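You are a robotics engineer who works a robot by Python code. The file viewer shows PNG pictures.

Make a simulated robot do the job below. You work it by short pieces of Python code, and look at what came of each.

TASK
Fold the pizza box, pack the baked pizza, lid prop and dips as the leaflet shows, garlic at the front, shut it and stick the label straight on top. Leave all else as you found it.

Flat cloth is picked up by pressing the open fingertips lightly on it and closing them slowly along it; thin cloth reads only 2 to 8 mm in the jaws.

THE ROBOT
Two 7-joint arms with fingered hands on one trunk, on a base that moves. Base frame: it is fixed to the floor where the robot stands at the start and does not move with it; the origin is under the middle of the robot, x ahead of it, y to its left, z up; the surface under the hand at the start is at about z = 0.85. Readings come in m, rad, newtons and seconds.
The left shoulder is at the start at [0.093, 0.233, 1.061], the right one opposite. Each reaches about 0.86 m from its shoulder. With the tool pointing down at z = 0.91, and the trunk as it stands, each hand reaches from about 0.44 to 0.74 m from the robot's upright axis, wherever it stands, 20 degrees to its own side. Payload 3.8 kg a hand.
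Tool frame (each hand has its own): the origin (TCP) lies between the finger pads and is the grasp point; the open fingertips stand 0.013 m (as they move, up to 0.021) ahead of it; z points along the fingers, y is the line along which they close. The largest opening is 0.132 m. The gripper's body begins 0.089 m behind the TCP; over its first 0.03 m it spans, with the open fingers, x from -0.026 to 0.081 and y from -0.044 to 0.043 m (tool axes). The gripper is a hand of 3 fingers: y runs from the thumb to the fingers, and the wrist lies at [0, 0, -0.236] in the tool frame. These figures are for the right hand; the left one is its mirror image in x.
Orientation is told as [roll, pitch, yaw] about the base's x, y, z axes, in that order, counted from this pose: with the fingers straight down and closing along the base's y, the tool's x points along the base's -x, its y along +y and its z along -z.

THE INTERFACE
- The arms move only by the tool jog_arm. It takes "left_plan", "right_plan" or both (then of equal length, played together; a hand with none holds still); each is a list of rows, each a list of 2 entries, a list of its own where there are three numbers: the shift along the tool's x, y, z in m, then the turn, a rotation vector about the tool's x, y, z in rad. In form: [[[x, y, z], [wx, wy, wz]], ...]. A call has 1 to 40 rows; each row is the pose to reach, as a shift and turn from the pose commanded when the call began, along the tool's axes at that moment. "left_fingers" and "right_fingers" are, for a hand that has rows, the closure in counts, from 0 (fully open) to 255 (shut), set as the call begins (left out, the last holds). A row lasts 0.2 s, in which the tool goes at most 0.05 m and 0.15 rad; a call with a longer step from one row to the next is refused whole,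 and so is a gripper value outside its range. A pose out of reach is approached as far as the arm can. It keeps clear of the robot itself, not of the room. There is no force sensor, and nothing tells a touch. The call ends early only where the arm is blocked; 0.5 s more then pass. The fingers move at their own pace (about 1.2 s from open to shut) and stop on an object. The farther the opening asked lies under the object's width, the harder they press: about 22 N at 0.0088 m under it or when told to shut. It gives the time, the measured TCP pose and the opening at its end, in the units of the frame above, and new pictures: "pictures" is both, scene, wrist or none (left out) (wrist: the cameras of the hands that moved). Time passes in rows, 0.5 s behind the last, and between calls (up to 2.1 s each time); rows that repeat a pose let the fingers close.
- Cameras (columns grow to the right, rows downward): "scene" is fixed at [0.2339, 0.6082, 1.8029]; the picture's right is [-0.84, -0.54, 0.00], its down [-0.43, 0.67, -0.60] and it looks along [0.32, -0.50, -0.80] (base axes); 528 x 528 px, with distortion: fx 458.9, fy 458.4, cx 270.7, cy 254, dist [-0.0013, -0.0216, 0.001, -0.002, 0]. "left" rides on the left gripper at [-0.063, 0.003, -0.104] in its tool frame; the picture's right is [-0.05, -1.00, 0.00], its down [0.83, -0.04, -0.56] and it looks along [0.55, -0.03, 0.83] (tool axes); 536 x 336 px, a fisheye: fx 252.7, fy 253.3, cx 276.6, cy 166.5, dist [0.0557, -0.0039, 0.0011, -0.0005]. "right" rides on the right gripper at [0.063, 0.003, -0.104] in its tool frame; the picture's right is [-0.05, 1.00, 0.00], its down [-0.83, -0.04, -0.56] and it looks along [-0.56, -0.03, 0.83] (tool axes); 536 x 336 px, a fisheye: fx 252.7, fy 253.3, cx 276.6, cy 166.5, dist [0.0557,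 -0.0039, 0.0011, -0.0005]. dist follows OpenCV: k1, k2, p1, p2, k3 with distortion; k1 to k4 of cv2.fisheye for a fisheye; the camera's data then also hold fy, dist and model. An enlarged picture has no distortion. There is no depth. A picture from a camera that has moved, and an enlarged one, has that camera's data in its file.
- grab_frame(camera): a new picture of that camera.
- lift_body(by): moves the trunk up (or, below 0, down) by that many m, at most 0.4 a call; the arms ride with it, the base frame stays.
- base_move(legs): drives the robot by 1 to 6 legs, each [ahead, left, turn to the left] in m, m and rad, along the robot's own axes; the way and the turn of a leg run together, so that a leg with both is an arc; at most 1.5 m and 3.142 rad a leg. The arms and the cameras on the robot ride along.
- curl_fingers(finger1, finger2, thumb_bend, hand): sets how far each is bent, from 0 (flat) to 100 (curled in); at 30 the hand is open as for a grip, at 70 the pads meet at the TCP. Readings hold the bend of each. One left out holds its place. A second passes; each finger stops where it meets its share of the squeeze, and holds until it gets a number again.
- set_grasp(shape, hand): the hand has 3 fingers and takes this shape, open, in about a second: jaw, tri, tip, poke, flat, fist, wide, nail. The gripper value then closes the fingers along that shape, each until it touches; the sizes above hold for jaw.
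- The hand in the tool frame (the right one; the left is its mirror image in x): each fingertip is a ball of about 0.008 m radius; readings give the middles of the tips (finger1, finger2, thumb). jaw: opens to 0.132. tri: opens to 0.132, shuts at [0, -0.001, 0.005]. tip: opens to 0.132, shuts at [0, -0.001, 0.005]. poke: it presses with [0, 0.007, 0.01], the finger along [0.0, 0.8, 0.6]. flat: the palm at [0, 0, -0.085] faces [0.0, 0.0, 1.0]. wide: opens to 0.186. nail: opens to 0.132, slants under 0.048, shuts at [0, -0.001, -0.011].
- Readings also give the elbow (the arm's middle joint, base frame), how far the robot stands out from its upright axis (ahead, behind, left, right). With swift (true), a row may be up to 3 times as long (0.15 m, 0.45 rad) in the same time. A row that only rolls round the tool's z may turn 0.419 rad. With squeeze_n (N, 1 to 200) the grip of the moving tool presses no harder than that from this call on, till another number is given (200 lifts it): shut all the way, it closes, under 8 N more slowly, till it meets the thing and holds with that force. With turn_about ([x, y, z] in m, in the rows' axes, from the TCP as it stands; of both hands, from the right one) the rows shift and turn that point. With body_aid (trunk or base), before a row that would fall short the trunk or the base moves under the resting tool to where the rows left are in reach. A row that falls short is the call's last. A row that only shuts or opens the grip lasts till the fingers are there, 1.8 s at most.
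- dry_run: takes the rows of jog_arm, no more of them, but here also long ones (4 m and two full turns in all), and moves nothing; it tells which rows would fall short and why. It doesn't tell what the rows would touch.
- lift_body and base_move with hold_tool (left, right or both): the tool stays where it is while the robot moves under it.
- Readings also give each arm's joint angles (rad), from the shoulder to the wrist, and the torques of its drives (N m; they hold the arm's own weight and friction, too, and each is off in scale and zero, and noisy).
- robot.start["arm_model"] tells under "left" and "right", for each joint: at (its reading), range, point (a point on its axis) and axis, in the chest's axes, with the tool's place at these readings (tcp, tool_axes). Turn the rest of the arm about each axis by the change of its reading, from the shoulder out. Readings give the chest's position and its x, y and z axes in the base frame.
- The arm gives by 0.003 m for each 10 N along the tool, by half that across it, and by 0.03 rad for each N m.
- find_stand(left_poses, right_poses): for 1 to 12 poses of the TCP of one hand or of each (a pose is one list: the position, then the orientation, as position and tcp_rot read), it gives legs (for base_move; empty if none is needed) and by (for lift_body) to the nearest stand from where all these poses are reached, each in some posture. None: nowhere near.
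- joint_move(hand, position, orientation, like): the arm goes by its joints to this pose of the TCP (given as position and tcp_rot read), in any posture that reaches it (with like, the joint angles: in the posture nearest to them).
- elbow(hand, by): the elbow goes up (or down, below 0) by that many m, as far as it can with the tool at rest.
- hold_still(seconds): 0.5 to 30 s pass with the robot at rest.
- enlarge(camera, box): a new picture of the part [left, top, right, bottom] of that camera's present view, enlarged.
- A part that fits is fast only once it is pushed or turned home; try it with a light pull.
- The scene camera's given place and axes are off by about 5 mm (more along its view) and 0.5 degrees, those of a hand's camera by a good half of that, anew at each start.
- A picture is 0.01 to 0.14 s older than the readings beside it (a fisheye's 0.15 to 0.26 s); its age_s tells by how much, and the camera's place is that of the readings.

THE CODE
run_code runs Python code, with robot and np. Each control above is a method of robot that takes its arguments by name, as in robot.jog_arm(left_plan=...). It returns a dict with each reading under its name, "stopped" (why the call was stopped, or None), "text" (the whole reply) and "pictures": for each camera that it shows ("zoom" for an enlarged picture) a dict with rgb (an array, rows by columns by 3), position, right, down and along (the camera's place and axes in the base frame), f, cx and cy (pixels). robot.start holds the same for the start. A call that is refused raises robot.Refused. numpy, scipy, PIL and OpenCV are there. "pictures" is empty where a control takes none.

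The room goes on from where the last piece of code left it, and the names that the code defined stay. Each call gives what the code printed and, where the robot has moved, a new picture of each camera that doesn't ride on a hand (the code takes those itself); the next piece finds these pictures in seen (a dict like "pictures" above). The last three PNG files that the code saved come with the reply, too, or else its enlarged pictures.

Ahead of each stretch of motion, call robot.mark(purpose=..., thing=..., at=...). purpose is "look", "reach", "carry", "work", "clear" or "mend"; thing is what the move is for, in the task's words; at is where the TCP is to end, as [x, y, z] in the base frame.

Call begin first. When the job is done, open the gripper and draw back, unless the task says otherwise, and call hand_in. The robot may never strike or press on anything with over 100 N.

Request:
begin()

```text
The code runs in /workdir/runs/start0.
time: 0.0
left_position: [0.3671, -0.0525, 0.991]
left_tcp_rot: [-0.001, 0.0, -0.001]
left_gripper_width: 0.1318
left_shape: jaw
left_bend: [30.0, 30.0, 30.0]
left_fingertips: [[-0.012, 0.0742, 0.0046], [0.0115, 0.0742, 0.0053], [0.0004, -0.0752, 0.0042]]
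left_joint angles: [2.323, 0.609, -1.096, 1.806, -1.218, 1.768, 0.209]
left_joint torques: [14.3, 5.04, 6.94, -1.65, 0.15, 0.05, 0.15]
left_elbow: [0.4017, 0.2353, 1.1605]
right_position: [0.3238, -0.3714, 1.1233]
right_tcp_rot: [-0.001, -0.001, -0.002]
right_gripper_width: 0.1318
right_shape: jaw
right_bend: [30.0, 30.0, 30.0]
right_fingertips: [[0.0126, 0.0745, 0.0046], [-0.012, 0.0738, 0.0051], [0.0006, -0.0753, 0.0035]]
right_joint angles: [1.03, 2.56, -0.171, 1.852, -0.604, 1.728, 1.878]
right_joint torques: [2.03, 10.72, 4.99, -2.82, -0.03, 0.03, -0.01]
right_elbow: [0.0389, -0.4444, 1.289]
trunk travel left (down, up): [-0.35, 0.132]
robot x, y, heading: [-0.0005, 0.0017, 0.003]
stands out: [0.468, 0.28, 0.31, 0.518]
chest position: [0.0464, -0.0007, 1.0489]
chest axes: [[0.874, 0.0, -0.4859], [0.0, 1.0, 0.0], [0.4859, 0.0, 0.874]]
at 0 s; pictures: scene
```

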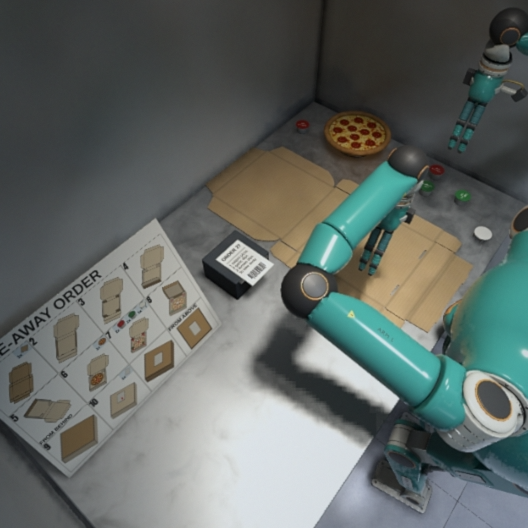

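```python
from PIL import Image
def save(p,name,scale=1):
    im=Image.fromarray(p['rgb'].astype(np.uint8))
    if scale!=1: im=im.resize((int(im.width*scale),int(im.height*scale)),Image.LANCZOS)
    im.save(name)
r=robot.enlarge(camera='scene',box=[0,215,230,480]); 
print(r['text']); print(r['pictures']['zoom']['rgb'].shape)
save(r['pictures']['zoom'],'a.png')
r=robot.enlarge(camera='scene',box=[200,90,500,340]); 
save(r['pictures']['zoom'],'b.png')
print(robot.start.keys())
print(robot.start['arm_model'])
print({k:v for k,v in robot.start['pictures']['scene'].items() if k!='rgb'})
```

```text
1.98 times; it has an f, cx and cy of its own
(528, 528, 3)
dict_keys(['stopped', 'text', 'time', 'left_position', 'left_tcp_rot', 'left_gripper_width', 'left_shape', 'left_bend', 'left_fingertips', 'left_joint angles', 'left_joint torques', 'left_elbow', 'right_position', 'right_tcp_rot', 'right_gripper_width', 'right_shape', 'right_bend', 'right_fingertips', 'right_joint angles', 'right_joint torques', 'right_elbow', 'trunk travel left (down, up)', 'robot x, y, heading', 'stands out', 'chest position', 'chest axes', 'pictures', 'arm_model'])
{'left': {'at': [2.32286, 0.60964, -1.09659, 1.80642, -1.21789, 1.76749, 0.20979], 'range': [[-1.15192, 2.96706], [-0.40143, 2.56563], [-2.56563, 2.56563], [0.03491, 2.51327], [-2.86234, 2.86234], [-2.00713, 2.00713], [-3.00197, 3.00197]], 'point': [[0.02, 0.1739, 0.0], [0.0349, 0.2328, 0.0328], [0.1022, 0.2423, 0.1016], [0.2558, 0.2362, 0.2695], [0.249, 0.141, 0.2985], [0.1937, -0.0531, 0.3131], [0.2205, -0.0531, 0.265]], 'axis': [[0.0, -0.9553, -0.2955], [-0.6831, -0.2158, 0.6977], [-0.6956, -0.0989, -0.7116], [0.7094, -0.2515, -0.6584], [0.2731, 0.9593, -0.0722], [0.8549, -0.2076, 0.4754], [-0.486, 0.0003, 0.874]], 'slides': [False, False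, False, False, False, False, False], 'tcp': [0.3086, -0.0532, 0.1065], 'tool_axes': [[-0.874, -0.0007, -0.486], [-0.0005, 1.0, -0.0006], [0.486, -0.0003, -0.874]]}, 'right': {'at': [1.02974, 2.56005, -0.17139, 1.8511, -0.60423, 1.72718, 1.87763], 'range': [[-1.15192, 2.96706], [-0.40143, 2.56563], [-2.56563, 2.56563], [0.03491, 2.51327], [-2.86234, 2.86234], [-2.00713, 2.00713], [-3.00197, 3.00197]], 'point': [[0.02, -0.1739, 0.0], [0.0375, -0.24, 0.0094], [-0.0152, -0.3019, 0.0618], [-0.1199, -0.4428, 0.2068], [-0.0592, -0.4315, 0.2851], [0.092, -0.3712, 0.4053], [0.1187, -0.3712, 0.3573]], 'axis': [[0.0, -0.9553, 0.2955], [-0.515, -0.2533, -0.8189], [-0.5451, -0.6405, 0.541], [-0.564, 0.7575, 0.3286], [0.7469, 0.2983, 0.5943], [-0.264, 0.9533, -0.1466], [0.4866, 0.0004, -0.8736]], 'slides': [False, False, False, False, False, False, False], 'tcp': [0.207, -0.3711, 0.1989], 'tool_axes': [[-0.8736, 0.0, -0.4866], [-0.0002, 1.0, 0.0004], [0.4866, 0.0004, -0.8736]]}}
{'position': array([0.2339, 0.6082, 1.8029]), 'right': array([-0.84  , -0.5425,  0.    ]), 'down': array([-0.4346,  0.6729, -0.5986]), 'along': array([ 0.3248, -0.5029, -0.801 ]), 'f': 458.9, 'cx': 270.7, 'cy': 254.0, 'fy': 458.4, 'dist': array([-0.0013, -0.0216,  0.001 , -0.002 ,  0.    ]), 'model': 'radial', 'age_s': 0.059}
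at 0 s; pictures: a.png, b.png
```

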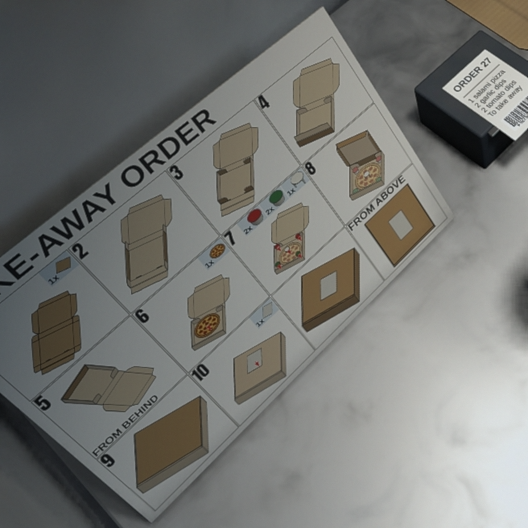

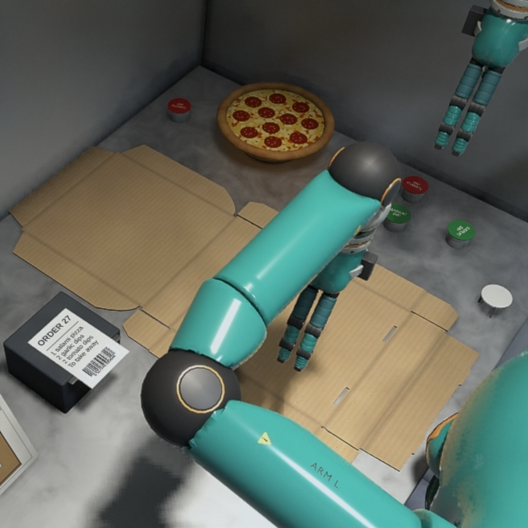

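```python
import cv2
def campar(p): return {k:v for k,v in p.items() if k!='rgb'}
def ray(p,u,v):
    u=np.atleast_1d(np.array(u,float)); v=np.atleast_1d(np.array(v,float))
    K=np.array([[p['f'],0,p['cx']],[0,p.get('fy',p['f']),p['cy']],[0,0,1]])
    pts=np.stack([u,v],-1).reshape(-1,1,2)
    m=p.get('model')
    if m is None or p.get('dist') is None:
        xy=np.stack([(u-p['cx'])/p['f'],(v-p['cy'])/p.get('fy',p['f'])],-1)
    elif m=='radial': xy=cv2.undistortPoints(pts,K,np.array(p['dist'])).reshape(-1,2)
    else: xy=cv2.fisheye.undistortPoints(pts,K,np.array(p['dist'])).reshape(-1,2)
    d=xy[:,:1]*np.array(p['right'])+xy[:,1:]*np.array(p['down'])+np.array(p['along'])
    return d/np.linalg.norm(d,axis=1,keepdims=True)
def onz(p,u,v,z):
    d=ray(p,u,v); o=np.array(p['position'])
    P=o+d*((z-o[2])/d[:,2:3])
    return P[0] if len(P)==1 else P
def proj(p,P):
    P=np.array(P,float).reshape(-1,3)-np.array(p['position'])
    x=P@np.array(p['right']); y=P@np.array(p['down']); z=P@np.array(p['along'])
    m=p.get('model'); fy=p.get('fy',p['f'])
    if m is None or p.get('dist') is None:
        a=x/z;b=y/z
    elif m=='radial':
        k1,k2,p1,p2,k3=p['dist']; a0=x/z;b0=y/z;r2=a0*a0+b0*b0
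        f=1+k1*r2+k2*r2**2+k3*r2**3
        a=a0*f+2*p1*a0*b0+p2*(r2+2*a0*a0); b=b0*f+p1*(r2+2*b0*b0)+2*p2*a0*b0
    else:
        k=p['dist']; r=np.hypot(x,y)+1e-12; th=np.arctan2(r,z)
        td=th*(1+k[0]*th**2+k[1]*th**4+k[2]*th**6+k[3]*th**8)
        a=x/r*td;b=y/r*td
    return np.stack([p['f']*a+p['cx'],fy*b+p['cy']],-1)
def zoom(cam,box):
    return robot.enlarge(camera=cam,box=[int(b) for b in box])['pictures']['zoom']
def mosaic(cam,boxes,Pgrid):
    H,W=Pgrid.shape[:2]; out=np.zeros((H,W,3),np.float32); wsum=np.zeros((H,W),np.float32)
    for b in boxes:
        z=zoom(cam,b); uv=proj(z,Pgrid.reshape(-1,3)).reshape(H,W,2).astype(np.float32)
        h,w=z['rgb'].shape[:2]
        im=cv2.remap(z['rgb'].astype(np.float32),uv[...,0],uv[...,1],cv2.INTER_CUBIC)
        wt=np.clip(np.minimum(np.minimum(uv[...,0],w-1-uv[...,0]),np.minimum(uv[...,1],h-1-uv[...,1]))-2,0,30)
        out+=im*wt[...,None]; wsum+=wt
    return np.clip(out/np.maximum(wsum,1e-6)[...,None],0,255).astype(np.uint8)
S=robot.start['pictures']['scene']
z=zoom('scene',[100,230,188,318]); print(campar(z))
# leaflet corners in scene px: TR(158,218) BR(221,323) BL(68,477); 
BR=onz(S,221,323,0.85);BL=onz(S,68,477,0.85);print(BR,BL)
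e=(BR-BL); L=np.linalg.norm(e); e/=L
d=ray(S,158,218)[0]; o=S['position']; t=((BR-o)@e)/(d@e); TR=o+t*d; print(TR,L,np.linalg.norm(TR-BR))
up=TR-BR
W=2000;H=int(W*np.linalg.norm(up)/L)
uu,vv=np.meshgrid(np.linspace(0,1,W),np.linspace(1,0,H))
G=BL+uu[...,None]*(BR-BL)+vv[...,None]*up
boxes=[[x,y,x+88,y+88] for x in (0,70,140) for y in (210,275,340,400)]
leaf=mosaic('scene',boxes,G)
leaf2=np.clip(leaf.astype(float)*1.6,0,255).astype(np.uint8)
Image.fromarray(leaf2).save('a.png')
```

```text
{'position': array([0.2339, 0.6082, 1.8029]), 'right': array([-0.84  , -0.5425,  0.    ]), 'down': array([-0.4346,  0.6729, -0.5986]), 'along': array([ 0.3248, -0.5029, -0.801 ]), 'f': 2752.8, 'cx': 1022.9, 'cy': 144.2, 'age_s': 0.059}
[0.60852315 0.24135373 0.85      ] [0.65620863 0.66434432 0.85      ]
[0.74478555 0.22599231 1.12111904] 0.425669993192935 0.30382388036468105
at 0 s; pictures: a.png
```

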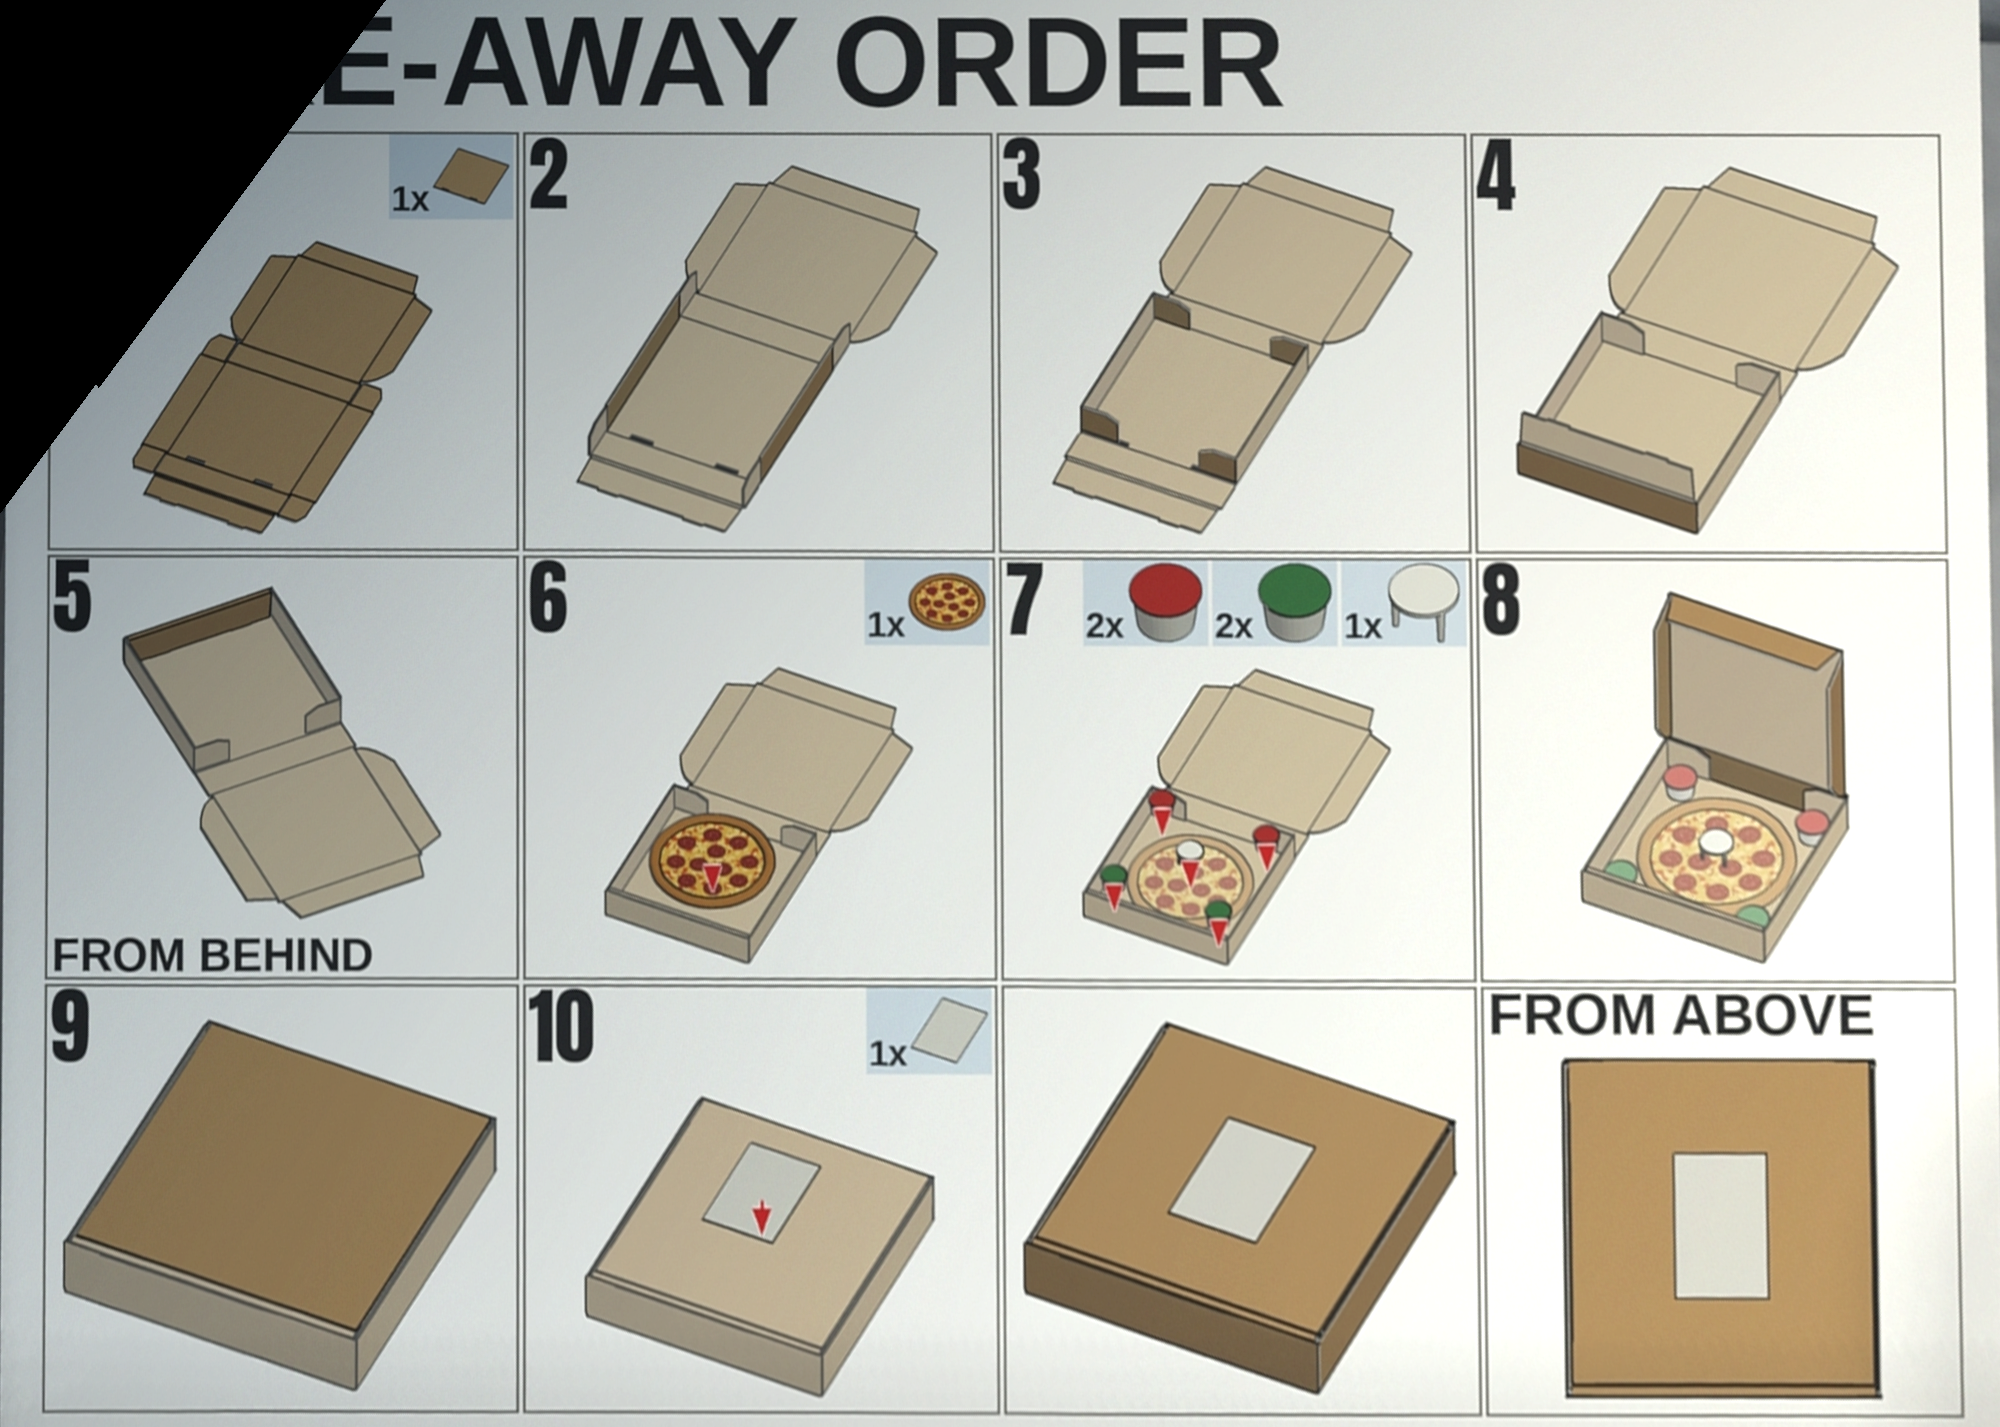

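```python
def grid(x0,x1,y0,y1,z,res):
    xs=np.arange(x1,x0,-res); ys=np.arange(y1,y0,-res)
    Y,X=np.meshgrid(ys,xs)
    return np.stack([X,Y,np.full_like(X,z)],-1)
def annotate(im,x0,x1,y0,y1,res,step=0.05):
    im=im.copy()
    for x in np.arange(np.ceil(x0/step)*step,x1,step):
        r=int(round((x1-x)/res)); cv2.line(im,(0,r),(12,r),(255,255,0),1); cv2.putText(im,'%.2f'%x,(14,r+4),0,0.45,(255,255,0),1)
        for y in np.arange(np.ceil(y0/step)*step,y1,step):
            c=int(round((y1-y)/res)); cv2.drawMarker(im,(c,r),(0,255,255),cv2.MARKER_CROSS,7,1)
    for y in np.arange(np.ceil(y0/step)*step,y1,step):
        c=int(round((y1-y)/res)); cv2.putText(im,'%.2f'%y,(c-18,14),0,0.45,(255,255,0),1)
    return im
def topmap(x0,x1,y0,y1,z,res,tile=88,ann=True,gain=1.3):
    G=grid(x0,x1,y0,y1,z,res); uv=proj(S,G[::20,::20].reshape(-1,3))
    u0,v0=np.clip(uv.min(0)-5,0,528-tile); u1,v1=np.clip(uv.max(0)+5,tile,528)
    nu=max(1,int(np.ceil((u1-u0-tile)/(tile-10)))+1); nv=max(1,int(np.ceil((v1-v0-tile)/(tile-10)))+1)
    boxes=[[u,v,u+tile,v+tile] for u in np.linspace(u0,max(u0,u1-tile),nu).astype(int) for v in np.linspace(v0,max(v0,v1-tile),nv).astype(int)]
    im=mosaic('scene',boxes,G); im=np.clip(im*float(gain),0,255).astype(np.uint8)
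    return annotate(im,x0,x1,y0,y1,res) if ann else im
m=topmap(0.1,0.9,-0.65,0.3,0.85,0.0006)
Image.fromarray(m).save('a.png')
L=robot.grab_frame(camera='left')['pictures']['left']; save(L,'b.png',2)
R=robot.grab_frame(camera='right')['pictures']['right']; save(R,'c.png',2)
print(campar(L)); print(campar(R))
```

```text
{'position': array([ 0.4311, -0.0496,  1.0968]), 'right': array([ 5.380e-02, -9.985e-01,  2.000e-04]), 'down': array([-0.8305, -0.0446,  0.5552]), 'along': array([-0.5544, -0.03  , -0.8317]), 'f': 252.7, 'cx': 276.6, 'cy': 166.5, 'fy': 253.3, 'dist': array([ 0.0557, -0.0039,  0.0011, -0.0005]), 'model': 'fisheye', 'age_s': 0.207}
{'position': array([ 0.2615, -0.3678,  1.2258]), 'right': array([0.0515, 0.9987, 0.002 ]), 'down': array([ 0.8305, -0.0439,  0.5553]), 'along': array([ 0.5547, -0.027 , -0.8316]), 'f': 252.7, 'cx': 276.6, 'cy': 166.5, 'fy': 253.3, 'dist': array([ 0.0557, -0.0039,  0.0011, -0.0005]), 'model': 'fisheye', 'age_s': 0.207}
at 0 s; pictures: a.png, b.png, c.png
```

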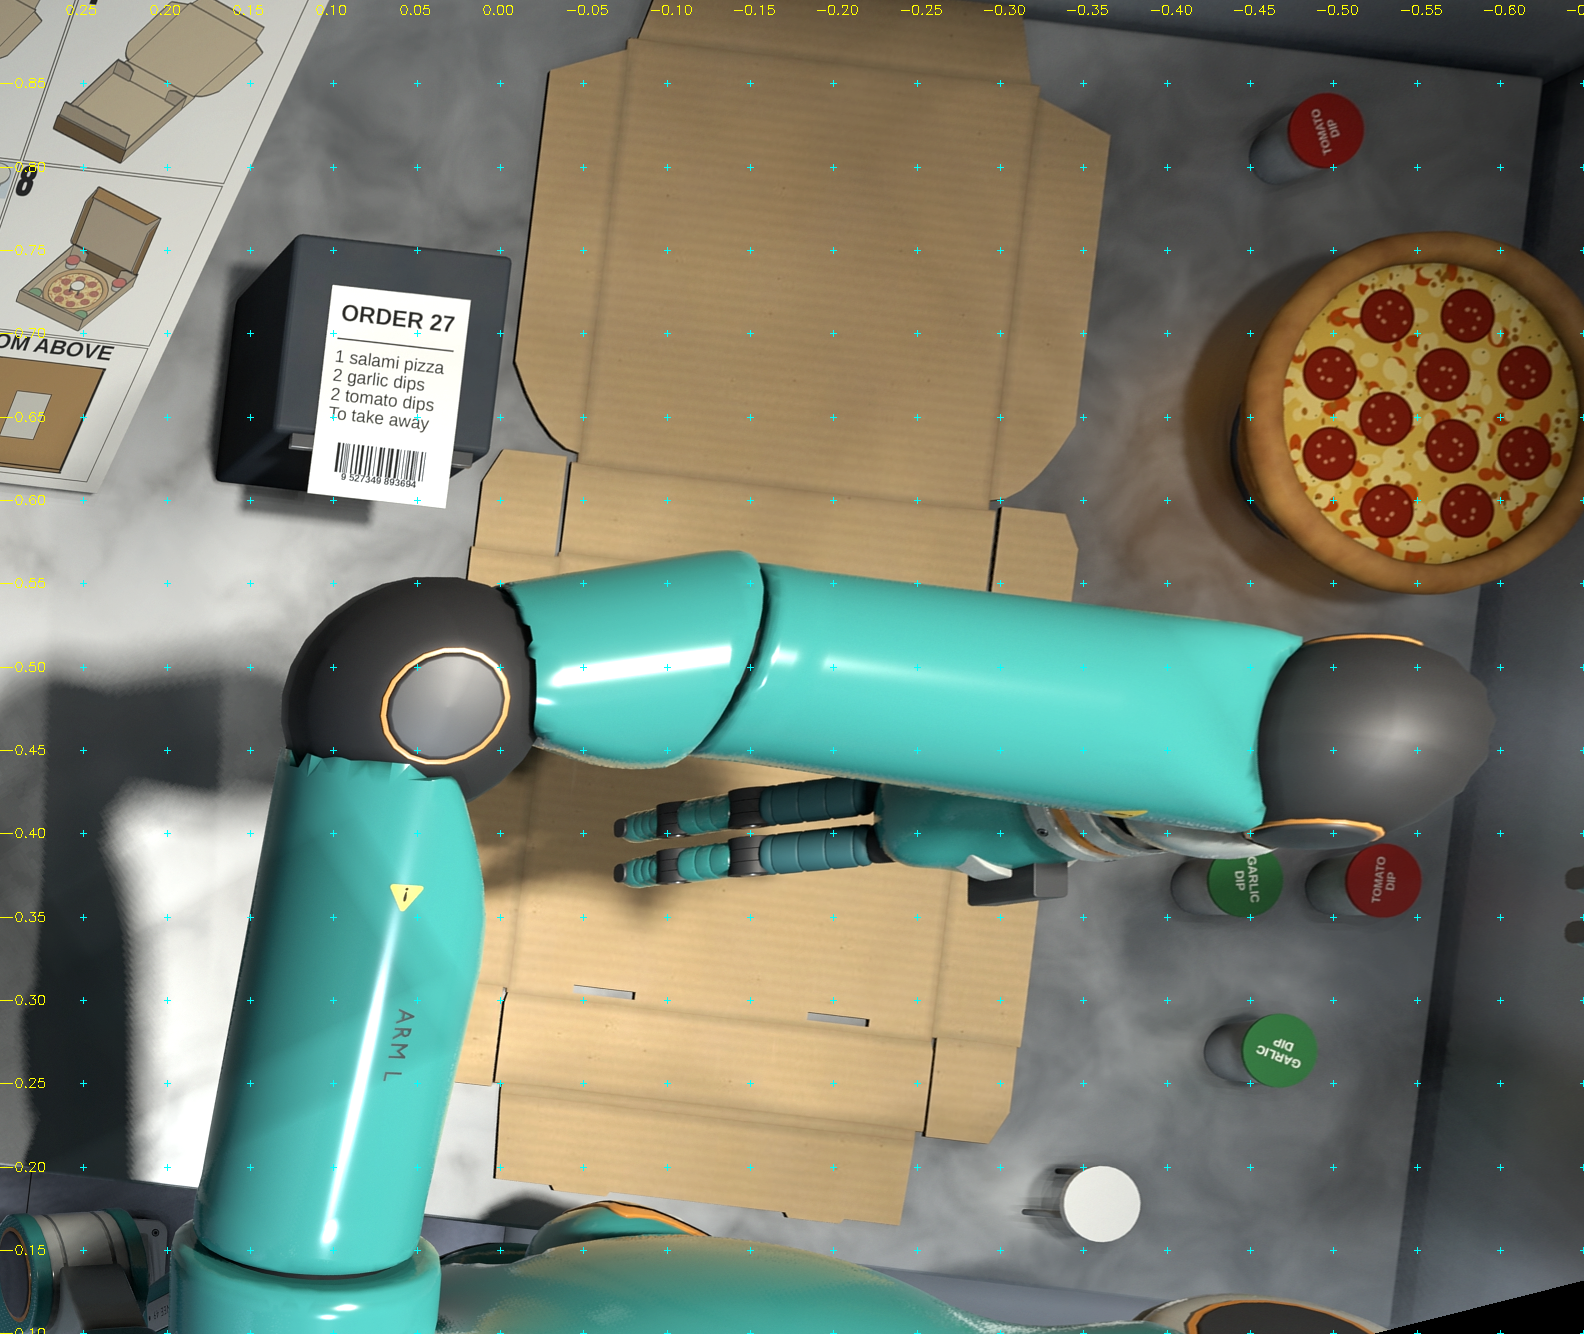

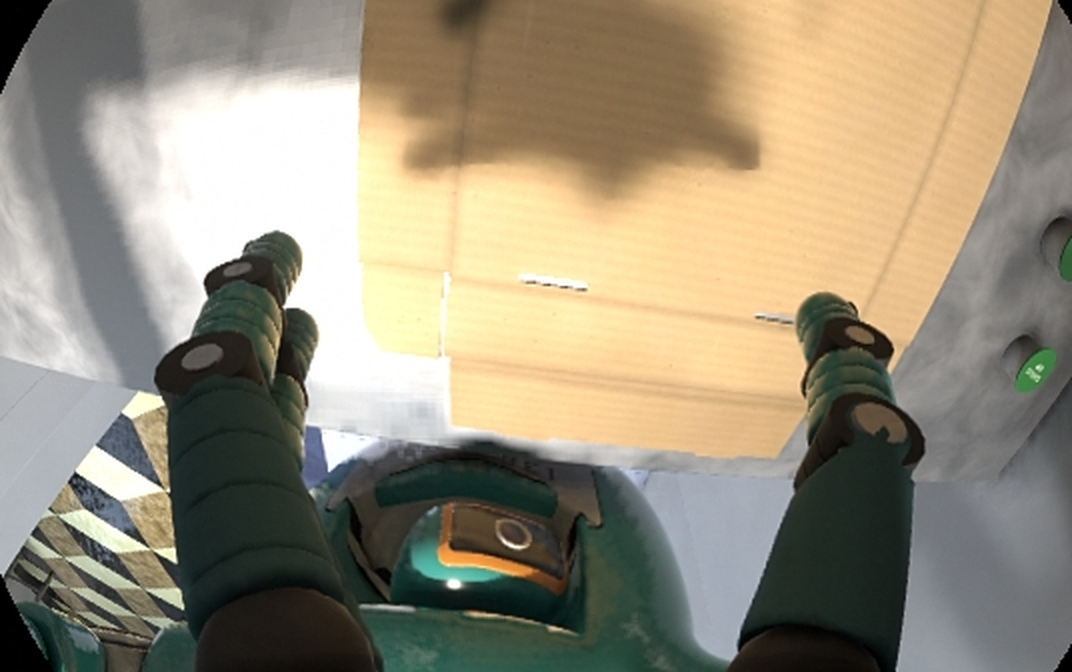

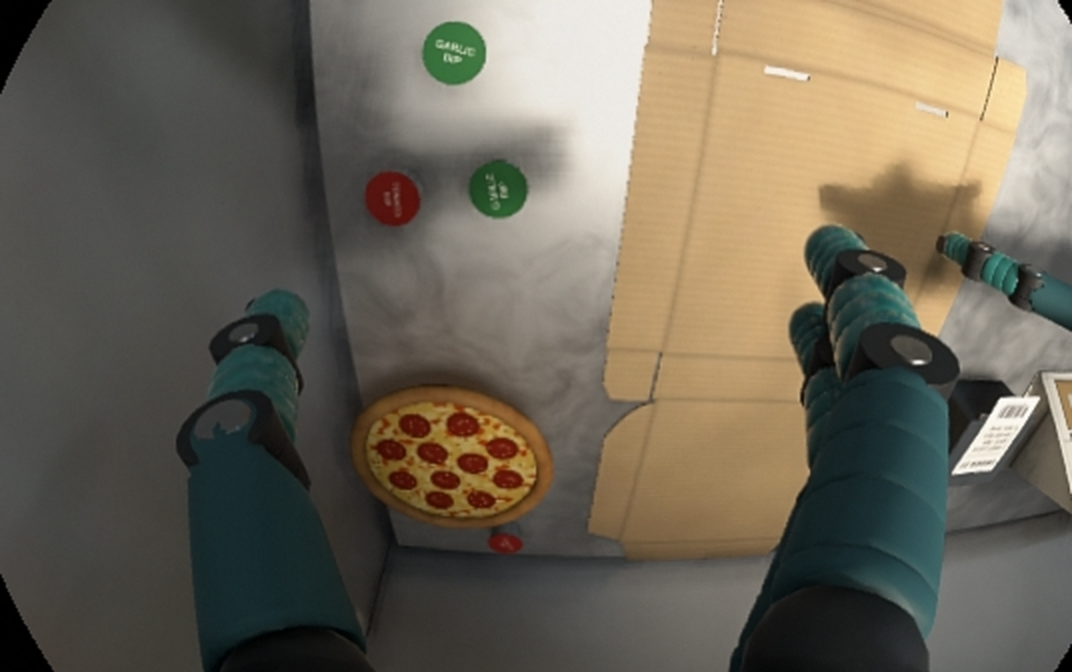

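```python
def cammap(cam,G,boxes=None,gain=1.0):
    if boxes is None:
        p=robot.grab_frame(camera=cam)['pictures'][cam]
        uv=proj(p,G[::15,::15].reshape(-1,3)); 
        h,w=p['rgb'].shape[:2]; t=110
        boxes=[]
        for u in np.linspace(0,w-t,7).astype(int):
            for v in np.linspace(0,h-t,4).astype(int):
                if np.any((uv[:,0]>u)&(uv[:,0]<u+t)&(uv[:,1]>v)&(uv[:,1]<v+t)): boxes.append([u,v,u+t,v+t])
    H,W=G.shape[:2]; out=np.zeros((H,W,3),np.float32); wsum=np.zeros((H,W),np.float32)
    for b in boxes:
        z=zoom(cam,b); uv=proj(z,G.reshape(-1,3)).reshape(H,W,2).astype(np.float32)
        front=((G-z['position'])@z['along'])>0
        h,w=z['rgb'].shape[:2]
        im=cv2.remap(z['rgb'].astype(np.float32),uv[...,0],uv[...,1],cv2.INTER_CUBIC)
        wt=np.clip(np.minimum(np.minimum(uv[...,0],w-1-uv[...,0]),np.minimum(uv[...,1],h-1-uv[...,1]))-2,0,30)*front
        out+=im*wt[...,None]; wsum+=wt
    return np.clip(gain*out/np.maximum(wsum,1e-6)[...,None],0,255).astype(np.uint8)
ext=(0.1,0.9,-0.65,0.2); res=0.0006
G=grid(*ext,0.85,res)
Image.fromarray(annotate(cammap('left',G),*ext,res)).save('a.png')
Image.fromarray(annotate(cammap('right',G),*ext,res)).save('b.png')
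Image.fromarray(leaf2[130:980,0:1000]).resize((1700,1445),Image.LANCZOS).save('c.png')
```

```text
at 0 s; pictures: a.png, b.png, c.png
```

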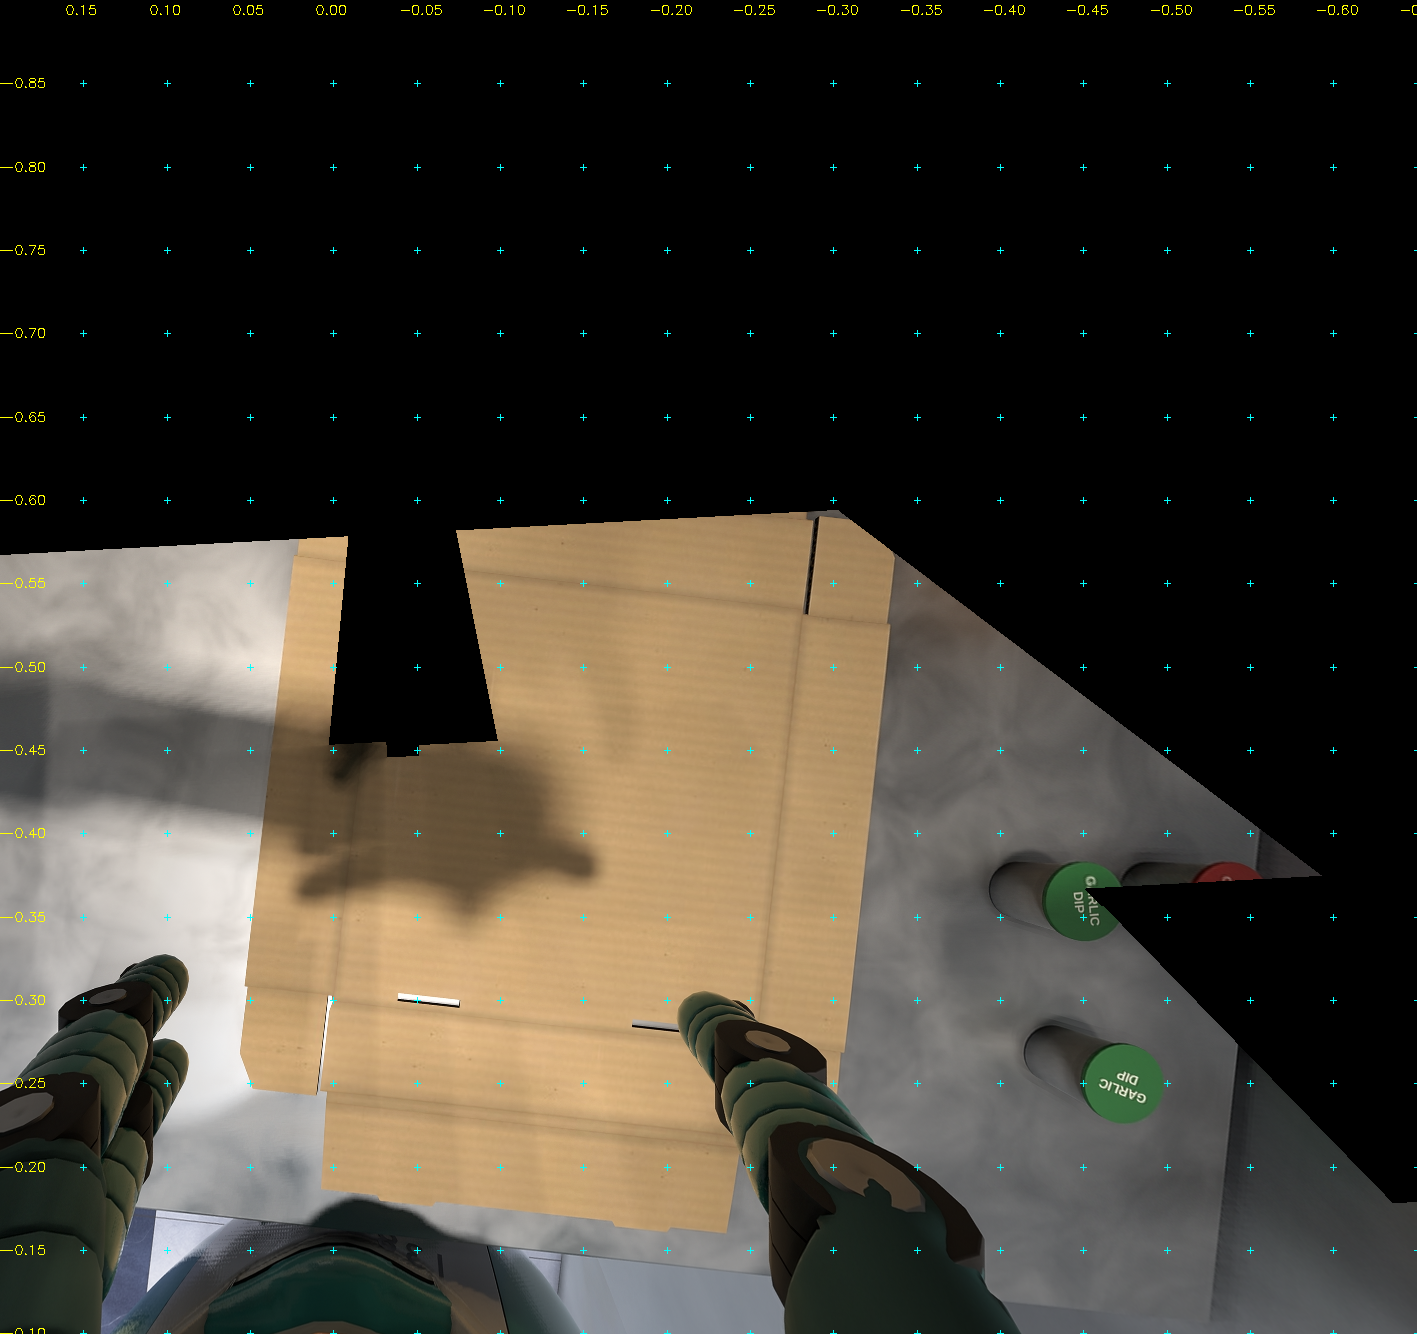

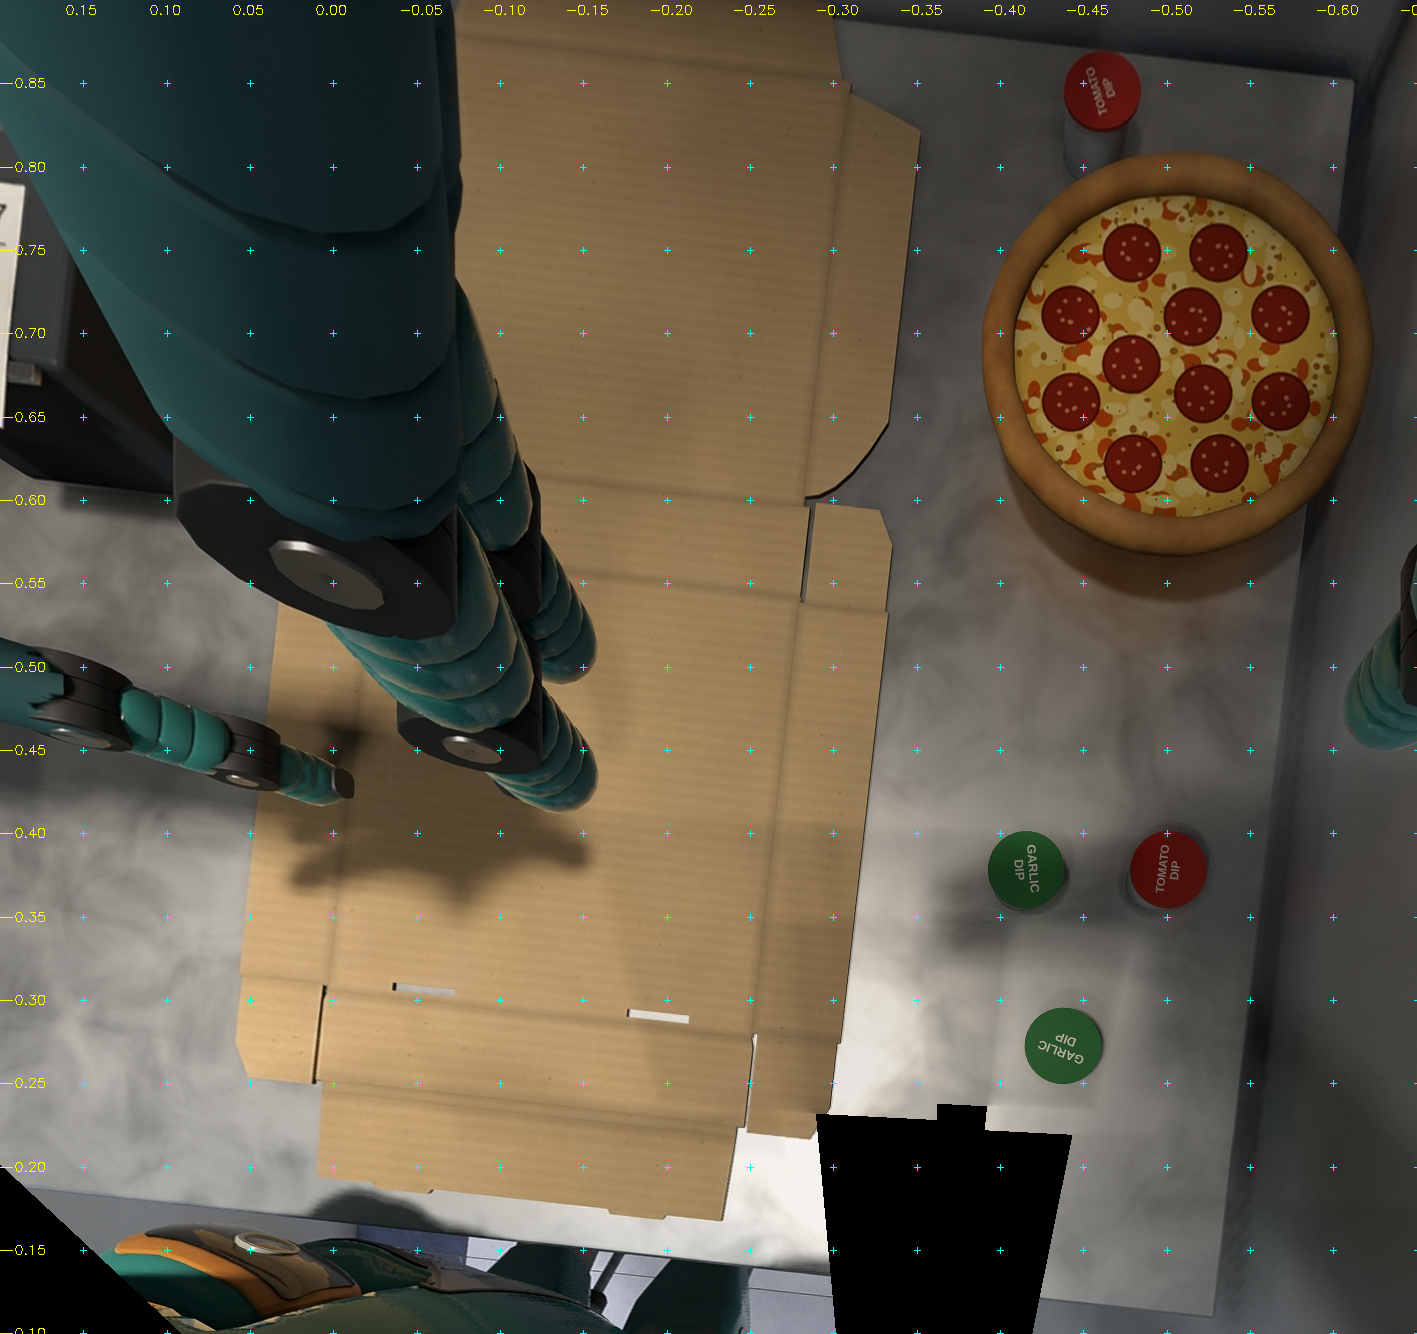

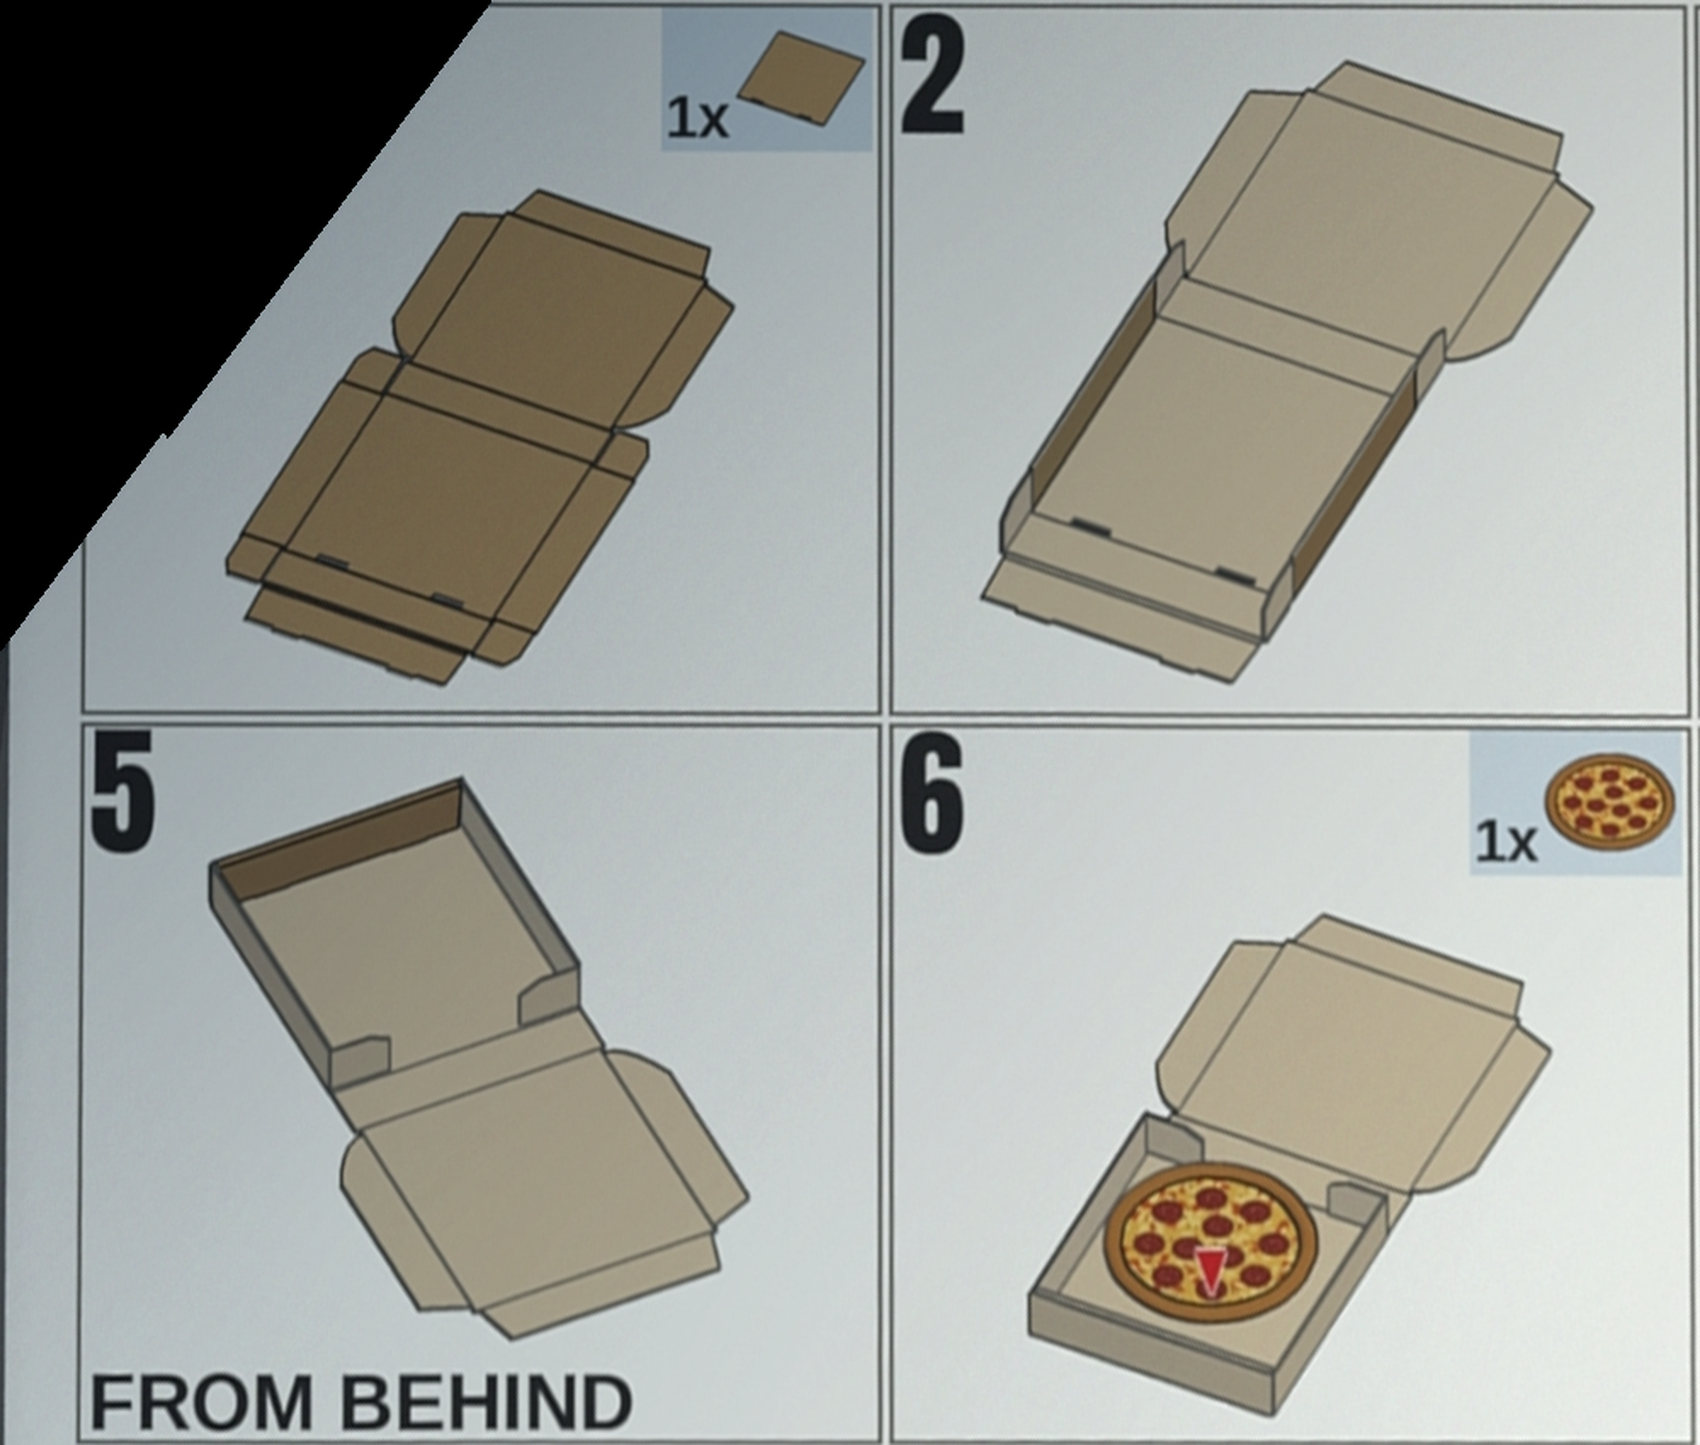

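```python
def tile(ims,name,cols=None,h=None):
    ims=[i['rgb'] if isinstance(i,dict) else i for i in ims]
    h=h or max(i.shape[0] for i in ims)
    ims=[cv2.resize(i.astype(np.uint8),(int(i.shape[1]*h/i.shape[0]),h),interpolation=cv2.INTER_CUBIC) for i in ims]
    cols=cols or len(ims); rows=[np.hstack(ims[k:k+cols]) for k in range(0,len(ims),cols)]
    W=max(r.shape[1] for r in rows); rows=[np.pad(r,((0,0),(0,W-r.shape[1]),(0,0))) for r in rows]
    Image.fromarray(np.vstack(rows)).save(name)
def br(p,g=1.5): return np.clip(p['rgb'].astype(float)*g,0,255).astype(np.uint8)
tile([br(zoom('scene',b)) for b in ([315,95,403,183],[195,225,283,313],[340,205,428,293],[430,85,518,173],[415,155,503,243],[195,140,283,228])],'a.png',3)
tile([br(zoom('right',b)) for b in ([455,100,535,180],[170,180,290,290],[80,130,170,240],[390,100,490,200])],'b.png',2)
```

```text
at 0 s; pictures: a.png, b.png
```

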